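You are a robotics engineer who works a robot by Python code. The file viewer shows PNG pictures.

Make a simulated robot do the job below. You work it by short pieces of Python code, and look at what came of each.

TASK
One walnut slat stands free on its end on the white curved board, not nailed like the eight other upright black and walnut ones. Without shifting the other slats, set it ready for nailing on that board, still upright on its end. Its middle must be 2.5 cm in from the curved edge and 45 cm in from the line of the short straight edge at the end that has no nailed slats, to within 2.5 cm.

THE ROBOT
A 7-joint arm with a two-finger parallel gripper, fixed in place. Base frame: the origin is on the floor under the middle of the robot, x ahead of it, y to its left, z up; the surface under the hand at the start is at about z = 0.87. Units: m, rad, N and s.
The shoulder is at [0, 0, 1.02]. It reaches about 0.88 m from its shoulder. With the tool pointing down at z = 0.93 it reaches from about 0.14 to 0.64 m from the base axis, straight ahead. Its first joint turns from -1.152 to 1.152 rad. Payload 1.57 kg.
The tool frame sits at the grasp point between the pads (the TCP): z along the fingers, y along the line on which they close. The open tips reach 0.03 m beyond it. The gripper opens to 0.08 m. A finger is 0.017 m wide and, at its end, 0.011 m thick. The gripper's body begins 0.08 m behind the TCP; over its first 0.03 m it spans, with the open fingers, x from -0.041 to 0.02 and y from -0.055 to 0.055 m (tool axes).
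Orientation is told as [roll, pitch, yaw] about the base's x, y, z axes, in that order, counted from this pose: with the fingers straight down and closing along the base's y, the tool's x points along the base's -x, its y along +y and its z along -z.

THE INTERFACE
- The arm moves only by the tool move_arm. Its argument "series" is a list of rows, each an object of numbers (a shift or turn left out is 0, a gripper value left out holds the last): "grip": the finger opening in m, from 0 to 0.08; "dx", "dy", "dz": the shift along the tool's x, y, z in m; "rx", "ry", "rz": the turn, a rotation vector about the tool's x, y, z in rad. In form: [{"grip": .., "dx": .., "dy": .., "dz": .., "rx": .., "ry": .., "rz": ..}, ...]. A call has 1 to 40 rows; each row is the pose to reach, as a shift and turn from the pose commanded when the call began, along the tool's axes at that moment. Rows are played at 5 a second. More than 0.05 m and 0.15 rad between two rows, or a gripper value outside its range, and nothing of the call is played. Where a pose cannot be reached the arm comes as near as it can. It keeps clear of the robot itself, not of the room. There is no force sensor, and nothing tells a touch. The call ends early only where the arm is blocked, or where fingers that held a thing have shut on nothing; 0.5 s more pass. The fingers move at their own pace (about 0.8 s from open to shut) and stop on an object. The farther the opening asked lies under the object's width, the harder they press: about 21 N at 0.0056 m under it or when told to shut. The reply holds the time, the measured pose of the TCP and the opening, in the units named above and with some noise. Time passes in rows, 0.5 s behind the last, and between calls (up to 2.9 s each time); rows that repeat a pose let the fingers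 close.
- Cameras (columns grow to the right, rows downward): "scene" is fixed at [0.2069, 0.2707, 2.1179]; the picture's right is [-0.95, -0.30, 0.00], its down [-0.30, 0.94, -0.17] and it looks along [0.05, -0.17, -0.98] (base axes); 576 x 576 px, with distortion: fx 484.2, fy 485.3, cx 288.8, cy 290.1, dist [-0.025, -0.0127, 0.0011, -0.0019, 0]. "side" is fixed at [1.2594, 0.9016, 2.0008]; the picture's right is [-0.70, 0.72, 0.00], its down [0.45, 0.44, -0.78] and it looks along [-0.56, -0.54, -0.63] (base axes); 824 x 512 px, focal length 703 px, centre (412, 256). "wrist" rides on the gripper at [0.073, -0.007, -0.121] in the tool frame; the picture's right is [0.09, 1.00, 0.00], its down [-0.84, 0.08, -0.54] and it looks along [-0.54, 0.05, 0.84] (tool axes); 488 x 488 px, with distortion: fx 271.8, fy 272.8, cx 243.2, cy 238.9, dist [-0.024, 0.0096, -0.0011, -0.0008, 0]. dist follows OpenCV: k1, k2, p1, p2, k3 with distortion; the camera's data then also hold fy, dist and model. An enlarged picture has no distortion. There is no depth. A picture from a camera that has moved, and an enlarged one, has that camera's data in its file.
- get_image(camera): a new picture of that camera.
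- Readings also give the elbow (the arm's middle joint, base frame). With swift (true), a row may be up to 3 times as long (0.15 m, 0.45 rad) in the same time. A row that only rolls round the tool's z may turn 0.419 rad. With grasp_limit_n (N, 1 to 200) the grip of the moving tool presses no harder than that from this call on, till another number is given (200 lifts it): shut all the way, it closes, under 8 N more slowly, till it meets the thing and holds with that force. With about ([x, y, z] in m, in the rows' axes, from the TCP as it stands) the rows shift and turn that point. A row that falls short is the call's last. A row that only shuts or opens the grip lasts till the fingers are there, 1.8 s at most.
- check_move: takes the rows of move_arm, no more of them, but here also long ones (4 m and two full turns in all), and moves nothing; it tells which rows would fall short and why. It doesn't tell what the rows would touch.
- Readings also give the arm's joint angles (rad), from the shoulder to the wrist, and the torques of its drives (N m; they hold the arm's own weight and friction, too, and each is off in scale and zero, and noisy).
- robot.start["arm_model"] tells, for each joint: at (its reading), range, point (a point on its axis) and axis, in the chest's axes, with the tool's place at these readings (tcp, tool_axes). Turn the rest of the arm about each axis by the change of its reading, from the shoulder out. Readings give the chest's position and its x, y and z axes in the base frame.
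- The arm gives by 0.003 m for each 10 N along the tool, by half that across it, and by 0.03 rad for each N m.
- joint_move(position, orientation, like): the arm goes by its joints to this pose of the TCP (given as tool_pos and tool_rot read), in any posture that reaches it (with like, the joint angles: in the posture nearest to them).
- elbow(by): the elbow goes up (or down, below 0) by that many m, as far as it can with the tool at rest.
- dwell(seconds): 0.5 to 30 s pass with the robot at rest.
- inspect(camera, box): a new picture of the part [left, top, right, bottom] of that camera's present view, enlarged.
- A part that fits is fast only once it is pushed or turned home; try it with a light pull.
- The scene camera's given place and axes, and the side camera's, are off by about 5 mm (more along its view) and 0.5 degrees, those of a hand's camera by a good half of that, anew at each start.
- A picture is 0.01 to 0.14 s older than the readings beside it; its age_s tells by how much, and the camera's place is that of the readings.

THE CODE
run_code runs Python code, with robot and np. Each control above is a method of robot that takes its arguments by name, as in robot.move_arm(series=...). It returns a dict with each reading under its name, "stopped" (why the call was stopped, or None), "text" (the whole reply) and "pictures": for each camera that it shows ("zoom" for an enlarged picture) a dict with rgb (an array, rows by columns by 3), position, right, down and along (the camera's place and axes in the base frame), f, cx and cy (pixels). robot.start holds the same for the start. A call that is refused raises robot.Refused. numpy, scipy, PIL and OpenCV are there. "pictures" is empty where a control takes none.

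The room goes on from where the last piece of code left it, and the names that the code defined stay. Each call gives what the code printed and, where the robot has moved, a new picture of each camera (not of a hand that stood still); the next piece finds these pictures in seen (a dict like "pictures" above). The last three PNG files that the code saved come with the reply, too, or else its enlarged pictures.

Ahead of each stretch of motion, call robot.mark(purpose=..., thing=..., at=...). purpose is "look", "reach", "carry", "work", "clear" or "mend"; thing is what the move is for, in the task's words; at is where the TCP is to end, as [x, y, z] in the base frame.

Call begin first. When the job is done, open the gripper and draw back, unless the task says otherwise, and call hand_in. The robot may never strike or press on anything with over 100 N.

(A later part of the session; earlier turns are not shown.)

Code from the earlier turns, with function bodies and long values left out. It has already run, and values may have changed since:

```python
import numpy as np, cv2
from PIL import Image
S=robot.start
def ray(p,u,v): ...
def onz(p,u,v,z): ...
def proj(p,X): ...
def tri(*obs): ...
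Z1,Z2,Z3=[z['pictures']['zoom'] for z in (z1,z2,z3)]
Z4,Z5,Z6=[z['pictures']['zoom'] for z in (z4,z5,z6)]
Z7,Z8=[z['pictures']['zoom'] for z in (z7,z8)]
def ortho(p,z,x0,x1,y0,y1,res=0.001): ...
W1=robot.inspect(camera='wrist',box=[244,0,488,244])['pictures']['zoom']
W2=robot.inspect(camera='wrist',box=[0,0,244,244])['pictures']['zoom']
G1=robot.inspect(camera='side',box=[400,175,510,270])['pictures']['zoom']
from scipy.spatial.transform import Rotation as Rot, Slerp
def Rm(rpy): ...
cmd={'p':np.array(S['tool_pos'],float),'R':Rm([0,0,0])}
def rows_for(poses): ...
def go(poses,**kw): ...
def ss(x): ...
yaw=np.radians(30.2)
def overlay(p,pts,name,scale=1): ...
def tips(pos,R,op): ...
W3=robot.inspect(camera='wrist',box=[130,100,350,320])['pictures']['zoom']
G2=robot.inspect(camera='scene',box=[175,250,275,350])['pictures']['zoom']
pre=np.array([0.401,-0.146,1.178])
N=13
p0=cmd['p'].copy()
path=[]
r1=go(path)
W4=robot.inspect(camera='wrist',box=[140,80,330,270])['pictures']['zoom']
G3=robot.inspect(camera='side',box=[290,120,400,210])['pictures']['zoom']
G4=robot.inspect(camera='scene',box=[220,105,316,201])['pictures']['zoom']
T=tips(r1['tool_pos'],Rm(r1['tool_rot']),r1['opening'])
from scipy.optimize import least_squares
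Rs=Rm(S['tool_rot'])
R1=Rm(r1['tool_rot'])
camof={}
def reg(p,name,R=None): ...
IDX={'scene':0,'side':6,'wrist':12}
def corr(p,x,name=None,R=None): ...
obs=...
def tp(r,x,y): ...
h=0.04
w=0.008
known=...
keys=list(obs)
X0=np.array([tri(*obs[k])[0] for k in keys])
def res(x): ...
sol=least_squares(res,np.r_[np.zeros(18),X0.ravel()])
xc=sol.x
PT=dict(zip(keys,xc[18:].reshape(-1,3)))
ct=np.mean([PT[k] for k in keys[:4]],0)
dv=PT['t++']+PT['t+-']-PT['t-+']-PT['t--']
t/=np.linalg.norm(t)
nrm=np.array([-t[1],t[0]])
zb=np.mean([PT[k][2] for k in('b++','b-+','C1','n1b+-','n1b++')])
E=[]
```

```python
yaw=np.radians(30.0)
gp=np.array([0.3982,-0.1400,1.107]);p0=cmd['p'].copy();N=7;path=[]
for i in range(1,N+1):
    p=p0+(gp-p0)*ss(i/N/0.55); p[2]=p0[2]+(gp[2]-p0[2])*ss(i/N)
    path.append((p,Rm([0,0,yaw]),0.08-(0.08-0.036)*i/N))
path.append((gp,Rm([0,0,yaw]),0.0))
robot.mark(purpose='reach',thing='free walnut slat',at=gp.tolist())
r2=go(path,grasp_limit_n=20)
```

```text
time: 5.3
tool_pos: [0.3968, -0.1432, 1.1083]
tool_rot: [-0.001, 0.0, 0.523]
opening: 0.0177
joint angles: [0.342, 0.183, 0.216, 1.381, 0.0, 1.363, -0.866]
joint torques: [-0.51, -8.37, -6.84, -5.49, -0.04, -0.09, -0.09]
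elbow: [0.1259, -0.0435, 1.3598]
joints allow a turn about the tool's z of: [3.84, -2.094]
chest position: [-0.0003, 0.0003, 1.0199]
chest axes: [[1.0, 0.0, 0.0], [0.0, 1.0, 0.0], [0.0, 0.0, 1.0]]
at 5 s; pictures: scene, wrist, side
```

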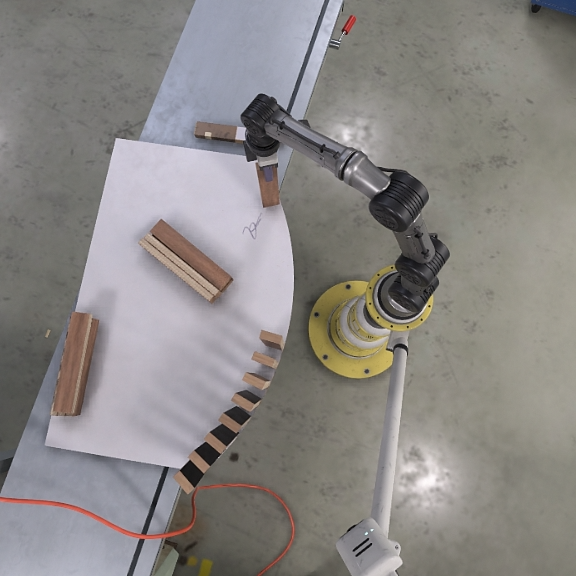

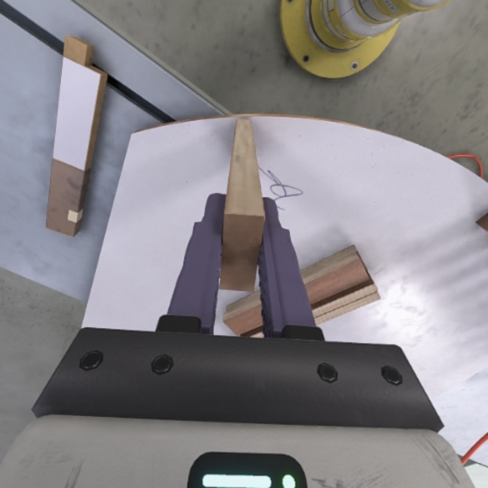

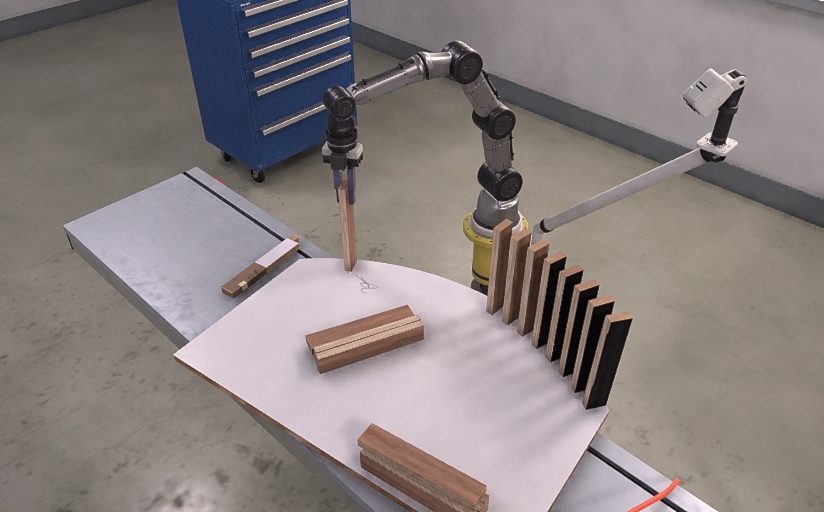

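```python
W5=robot.inspect(camera='wrist',box=[145,100,345,300])['pictures']['zoom']
tg=np.array([0.2772,0.171,1.107]);tyaw=np.radians(5.0)
p0=cmd['p'].copy();N=20;path=[]
for i in range(1,N+1):
    s=ss((i-2)/(N-2)); p=p0+(tg-p0)*s
    p[2]=p0[2]+0.03*ss(i/5)-0.018*ss((i-14)/6)
    path.append((p,Rm([0,0,yaw+(tyaw-yaw)*s]),None))
print(robot.check_move(series=rows_for(path))['text'])
robot.mark(purpose='carry',thing='free walnut slat',at=tg.tolist())
r3=go(path)
W6=robot.inspect(camera='wrist',box=[145,100,345,300])['pictures']['zoom']
G5=robot.inspect(camera='side',box=[400,190,560,330])['pictures']['zoom']
Image.fromarray(cv2.resize(np.hstack([W5['rgb'],W6['rgb']]),None,fx=1.5,fy=1.5,interpolation=cv2.INTER_CUBIC)).save('a.png');Image.fromarray(G5['rgb']).save('b.png')
```

```text
every row is in reach
time: 9.8
tool_pos: [0.2778, 0.1714, 1.1204]
tool_rot: [-0.001, 0.0, 0.085]
opening: 0.0177
joint angles: [-0.555, -0.108, 0.262, 1.656, 0.0, 1.333, 0.471]
joint torques: [-0.99, -5.45, -5.71, -5.66, -0.1, -0.07, -0.07]
elbow: [0.0293, 0.0187, 1.3847]
joints allow a turn about the tool's z of: [2.443, -3.491]
chest position: [-0.0003, 0.0003, 1.0199]
chest axes: [[1.0, 0.0, 0.0], [0.0, 1.0, 0.0], [0.0, 0.0, 1.0]]
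at 10 s; pictures: scene, wrist, side, a.png, b.png
```

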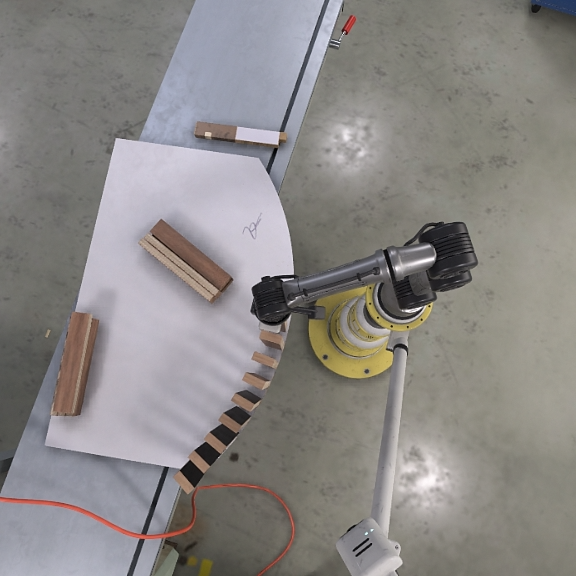

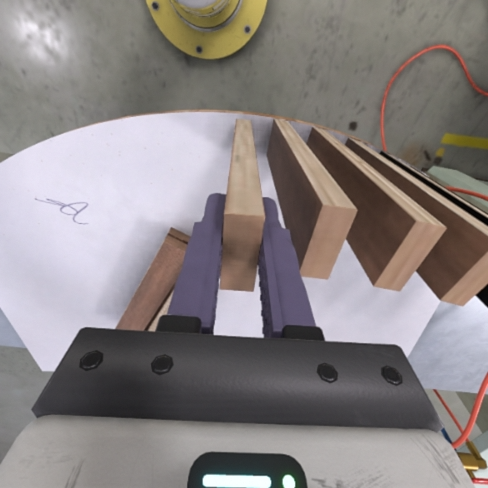

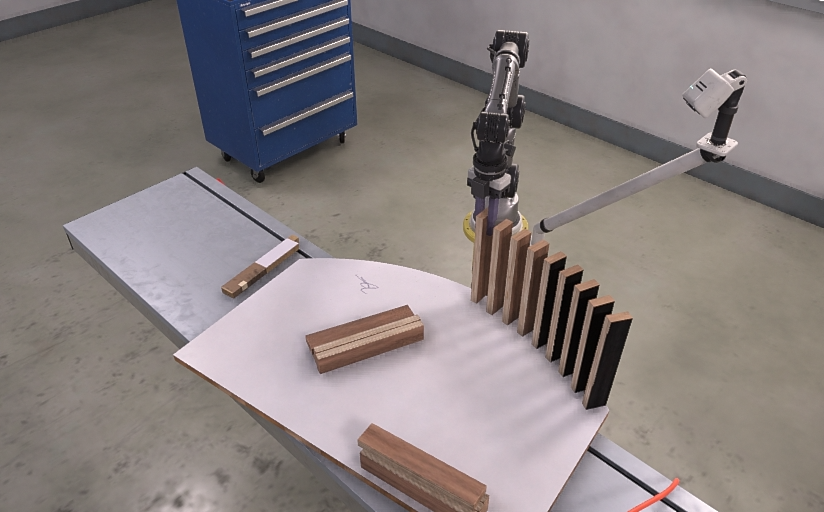

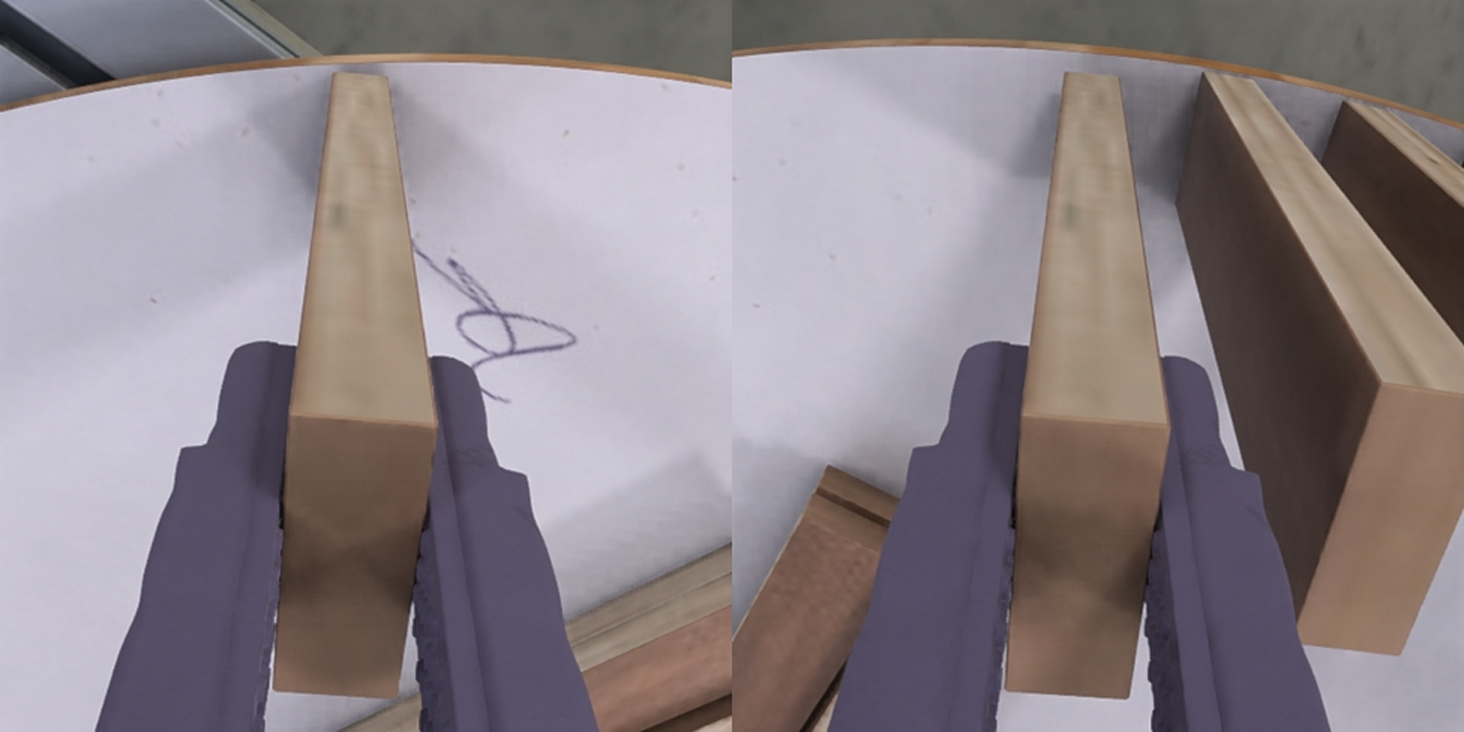

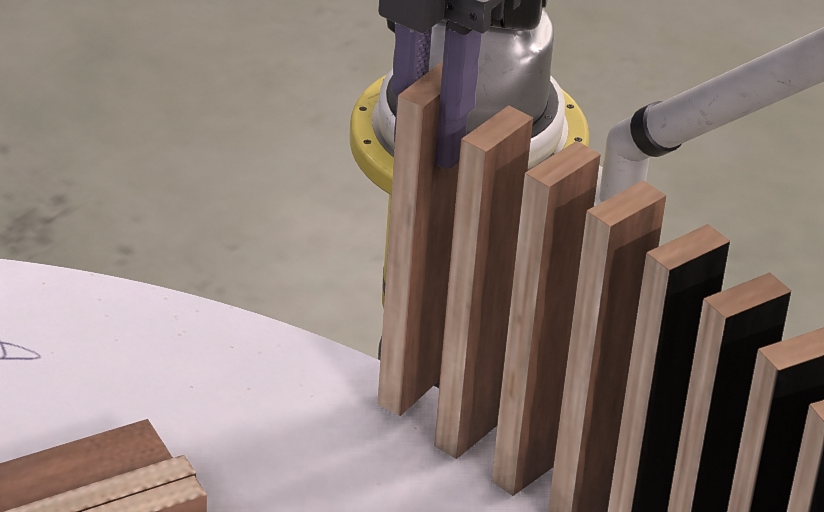

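```python
R3=Rm(r3['tool_rot']);w6=corr(W6,xc,'wrist',R3);g5=corr(G5,xc,'side')
f=lambda u,v:((u-732)/1.5,v/1.5)
dz=r3['tool_pos'][2]-r2['tool_pos'][2]
print('foot near',onz(w6,*f(1065,72),zb+dz),onz(w6,*f(1119,76),zb+dz))
print('top',[onz(w6,*f(*q),1.1262+dz) for q in((1022,415),(1169,426),(1130,699),(1005,690))])
print('edge',[onz(w6,*f(*q),zb) for q in((950,46),(1092,52),(1220,66))])
print('n1 foot',onz(w6,*f(1204,71),zb),onz(w6,*f(1254,79),zb),onz(w6,*f(1176,203),zb))
print('n1 top',onz(w6,*f(1381,383),1.126),onz(w6,*f(1298,643),1.126))
print('side foot',onz(g5,379,404,zb+dz),onz(g5,400,416,zb+dz),'top',onz(g5,398,95,1.1262+dz),onz(g5,421,105,1.1262+dz))
```

```text
foot near [0.2567 0.1611 0.8987] [0.2549 0.1784 0.8987]
top [array([0.2567, 0.1607, 1.1383]), array([0.2552, 0.178 , 1.1383]), array([0.2991, 0.182 , 1.1383]), array([0.3004, 0.1642, 1.1383])]
edge [array([0.2574, 0.1226, 0.8866]), array([0.2511, 0.1689, 0.8866]), array([0.2479, 0.2116, 0.8866])]
n1 foot [0.2504 0.2067 0.8866] [0.2499 0.2238 0.8866] [0.2946 0.207  0.8866]
n1 top [0.2506 0.2059 1.126 ] [0.2947 0.2078 1.126 ]
side foot [0.3005 0.1649 0.8987] [0.2999 0.1816 0.8987] top [0.3009 0.1638 1.1383] [0.2993 0.1796 1.1383]
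at 10 s; pictures: none, as the robot has not moved
```

```python
tg=np.array([0.2762,0.171,1.1062]);p0=cmd['p'].copy()
path=[(p0+(tg-p0)*s,Rm([0,0,tyaw]),None) for s in (0.25,0.55,0.78,0.92,1.0)]
robot.mark(purpose='carry',thing='free walnut slat',at=tg.tolist())
r4=go(path)
W7=robot.inspect(camera='wrist',box=[145,100,345,300])['pictures']['zoom']
G6=robot.inspect(camera='side',box=[400,190,560,330])['pictures']['zoom']
Image.fromarray(cv2.resize(np.hstack([W6['rgb'],W7['rgb']]),None,fx=1.5,fy=1.5,interpolation=cv2.INTER_CUBIC)).save('a.png');Image.fromarray(G6['rgb']).save('b.png')
```

```text
time: 10.9
tool_pos: [0.2748, 0.171, 1.107]
tool_rot: [-0.001, 0.0, 0.085]
opening: 0.0177
joint angles: [-0.555, -0.117, 0.281, 1.684, 0.0, 1.293, 0.471]
joint torques: [-0.18, -5.35, -5.08, -4.67, 0.06, -0.14, -0.17]
elbow: [0.0309, 0.0176, 1.3816]
joints allow a turn about the tool's z of: [2.443, -3.491]
chest position: [-0.0003, 0.0003, 1.0199]
chest axes: [[1.0, 0.0, 0.0], [0.0, 1.0, 0.0], [0.0, 0.0, 1.0]]
at 11 s; pictures: scene, wrist, side, a.png, b.png
```

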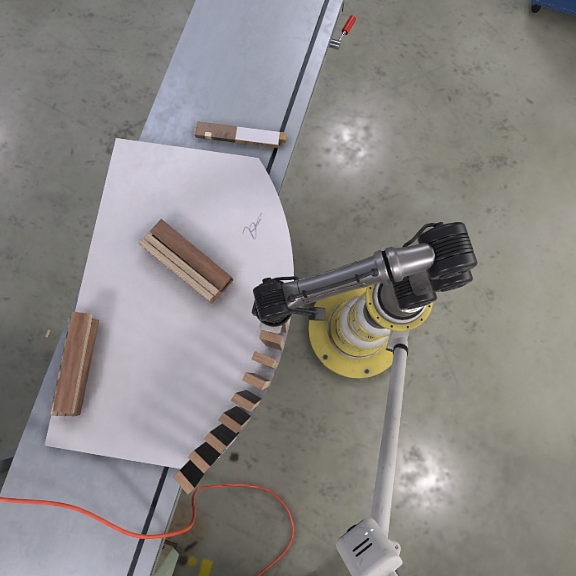

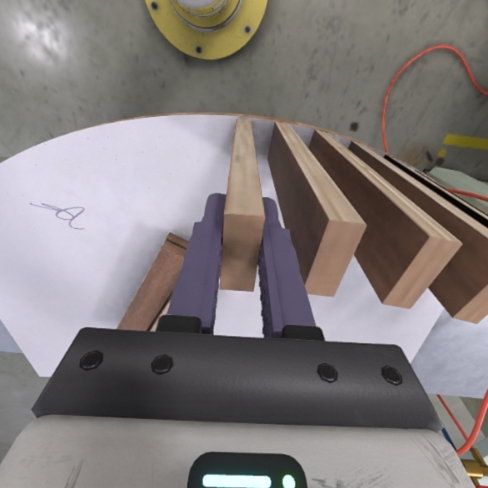

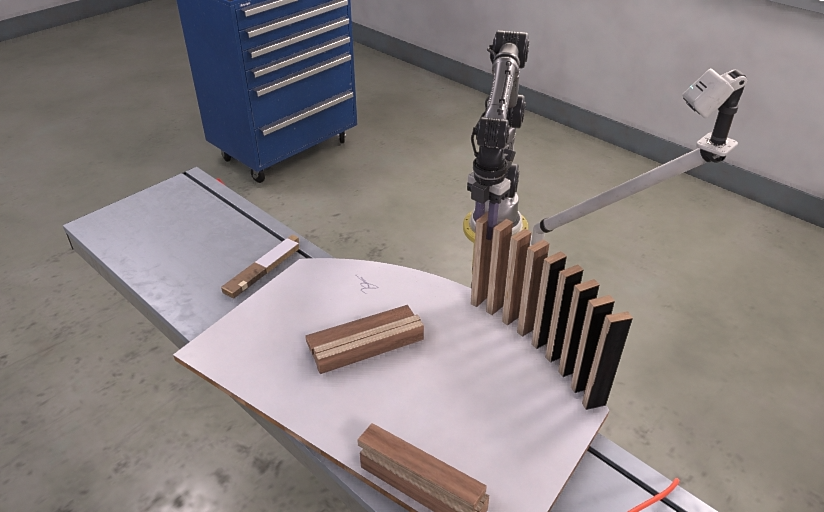

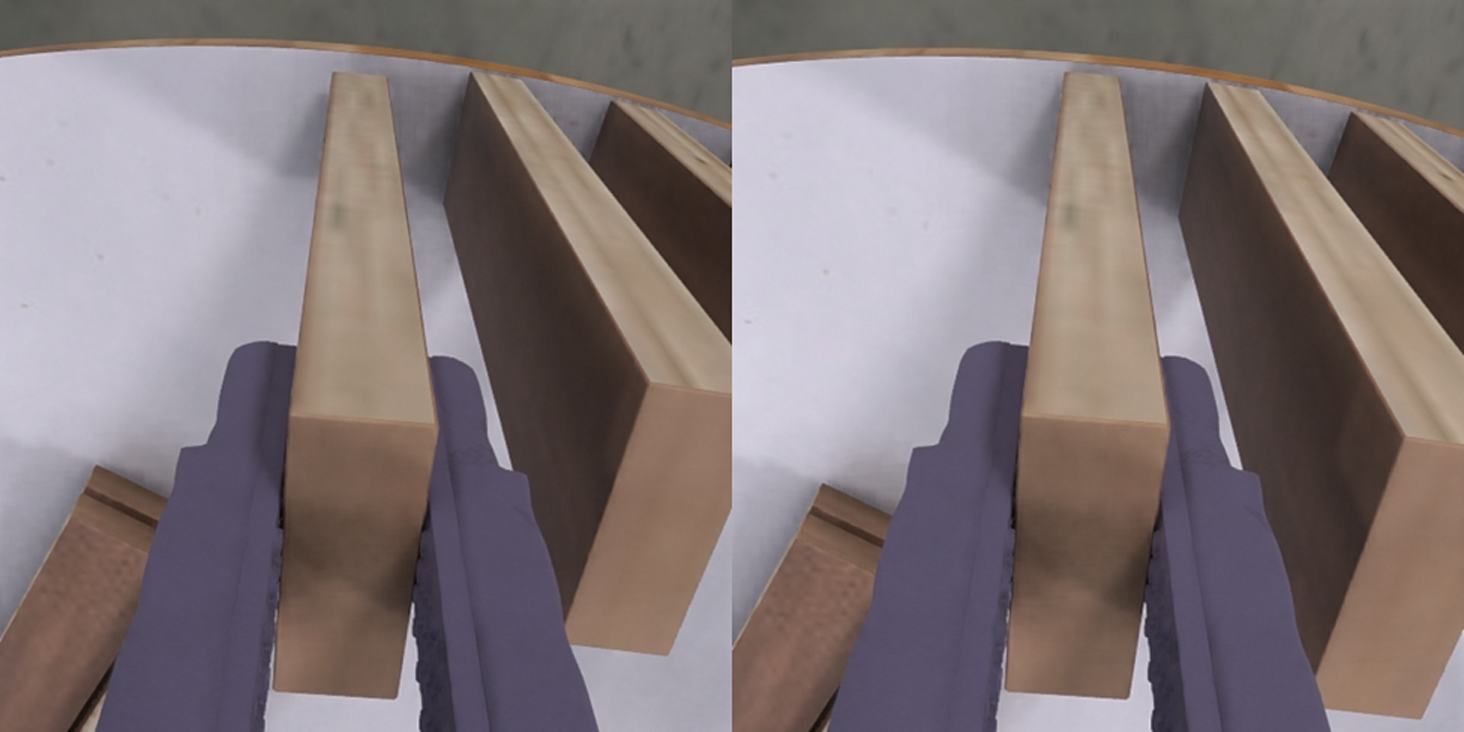

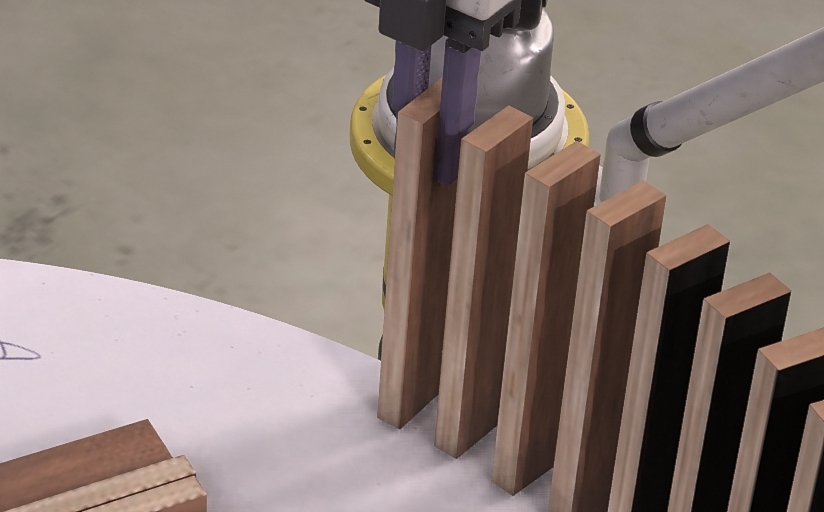

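```python
p0=cmd['p'].copy();Rt=Rm([0,0,tyaw])
path=[(p0,Rt,0.030)]
for dzz,g in ((0.004,.030),(0.014,.030),(0.028,.030),(0.045,.030),(0.064,.030),(0.084,.030),(0.102,.045),(0.116,.065),(0.122,.08)):
    path.append((p0+[0,0,dzz],Rt,g))
print(robot.check_move(series=rows_for(path))['text'])
robot.mark(purpose='clear',thing='free walnut slat',at=path[-1][0].tolist())
r5=go(path)
W8=robot.inspect(camera='wrist',box=[170,70,330,230])['pictures']['zoom']
G7=robot.inspect(camera='side',box=[400,190,560,330])['pictures']['zoom']
```

```text
every row is in reach
time: 13.5
tool_pos: [0.2774, 0.1703, 1.2302]
tool_rot: [0.003, -0.005, 0.086]
opening: 0.0797
joint angles: [-0.552, -0.017, 0.098, 1.37, 0.0, 1.689, 0.468]
joint torques: [-0.79, -5.19, -5.08, -4.98, 0.0, -0.08, -0.07]
elbow: [0.0353, 0.0227, 1.3893]
joints allow a turn about the tool's z of: [2.443, -3.316]
chest position: [-0.0003, 0.0003, 1.0199]
chest axes: [[1.0, 0.0, 0.0], [0.0, 1.0, 0.0], [0.0, 0.0, 1.0]]
at 14 s; pictures: scene, wrist, side, 037_zoom.png, 038_zoom.png
```

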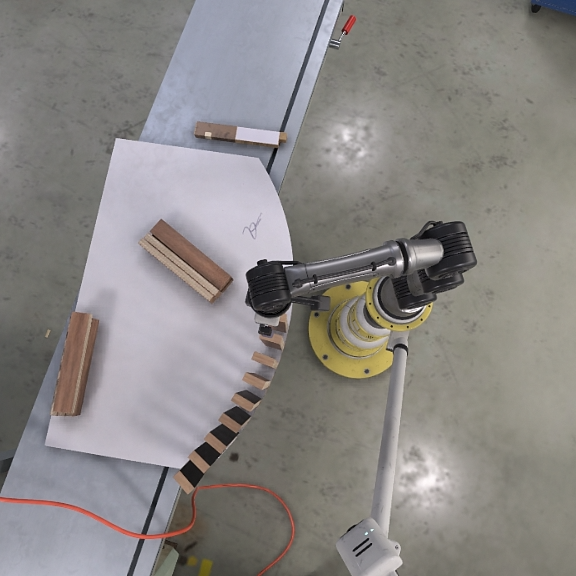

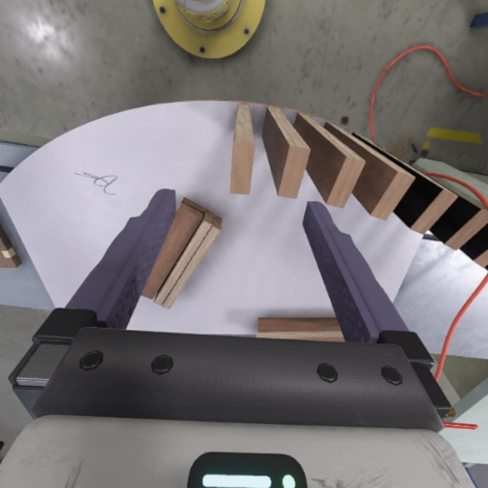

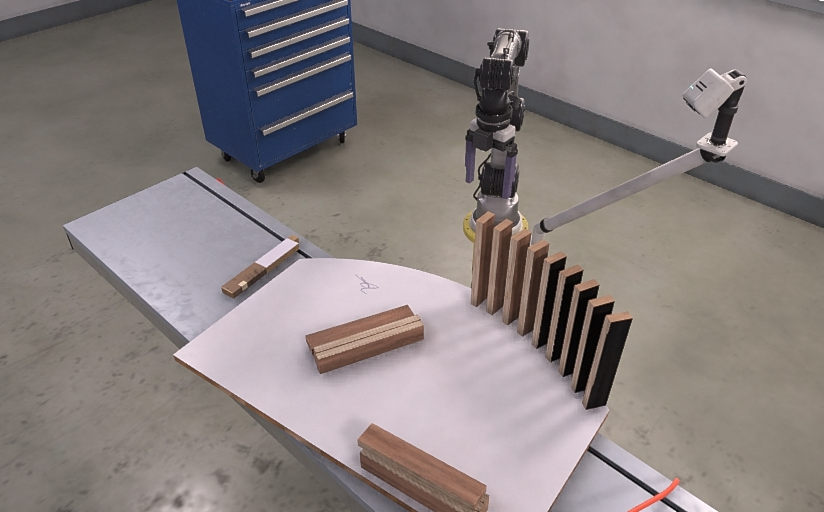

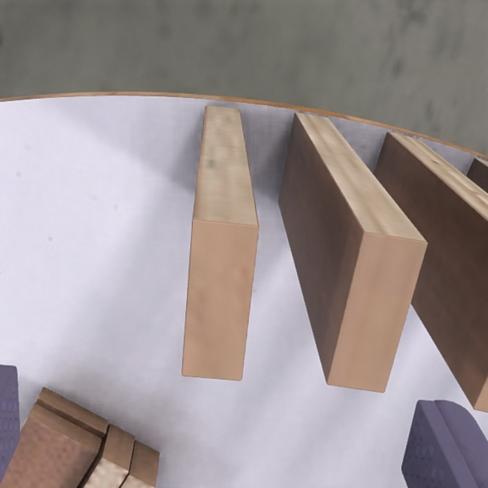

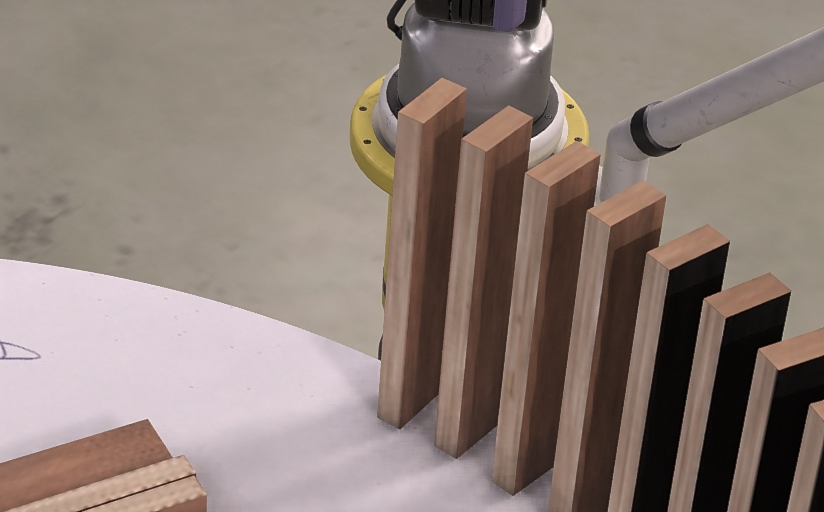

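```python
w8=corr(W8,xc,'wrist',Rm(r5['tool_rot']));g7=corr(G7,xc,'side')
Q=[tri((w8,*a),(g7,*b))[0] for a,b in (((193,219),(444,78)),((258,225),(467,88)),((242,380),(421,123)),((182,376),(398,113)))]
m=np.mean(Q,0);print(np.array(Q),m)
E=np.array(E);co=np.polyfit(E[:,1],E[:,0],2);ys=np.linspace(.1,.22,500)
print('from end line',(m-PT['C1'])[:2]@nrm,'from curved edge',np.hypot(np.polyval(co,ys)-m[0],ys-m[1]).min())
```

```text
[[0.255  0.1605 1.1254]
 [0.2538 0.1774 1.1257]
 [0.2988 0.1809 1.1258]
 [0.3003 0.1639 1.1254]] [0.277  0.1707 1.1256]
from end line 0.44844377022831855 from curved edge 0.025231450218262175
at 14 s; pictures: none, as the robot has not moved
```

Request:
hand_in()

```text
Handed in.
```

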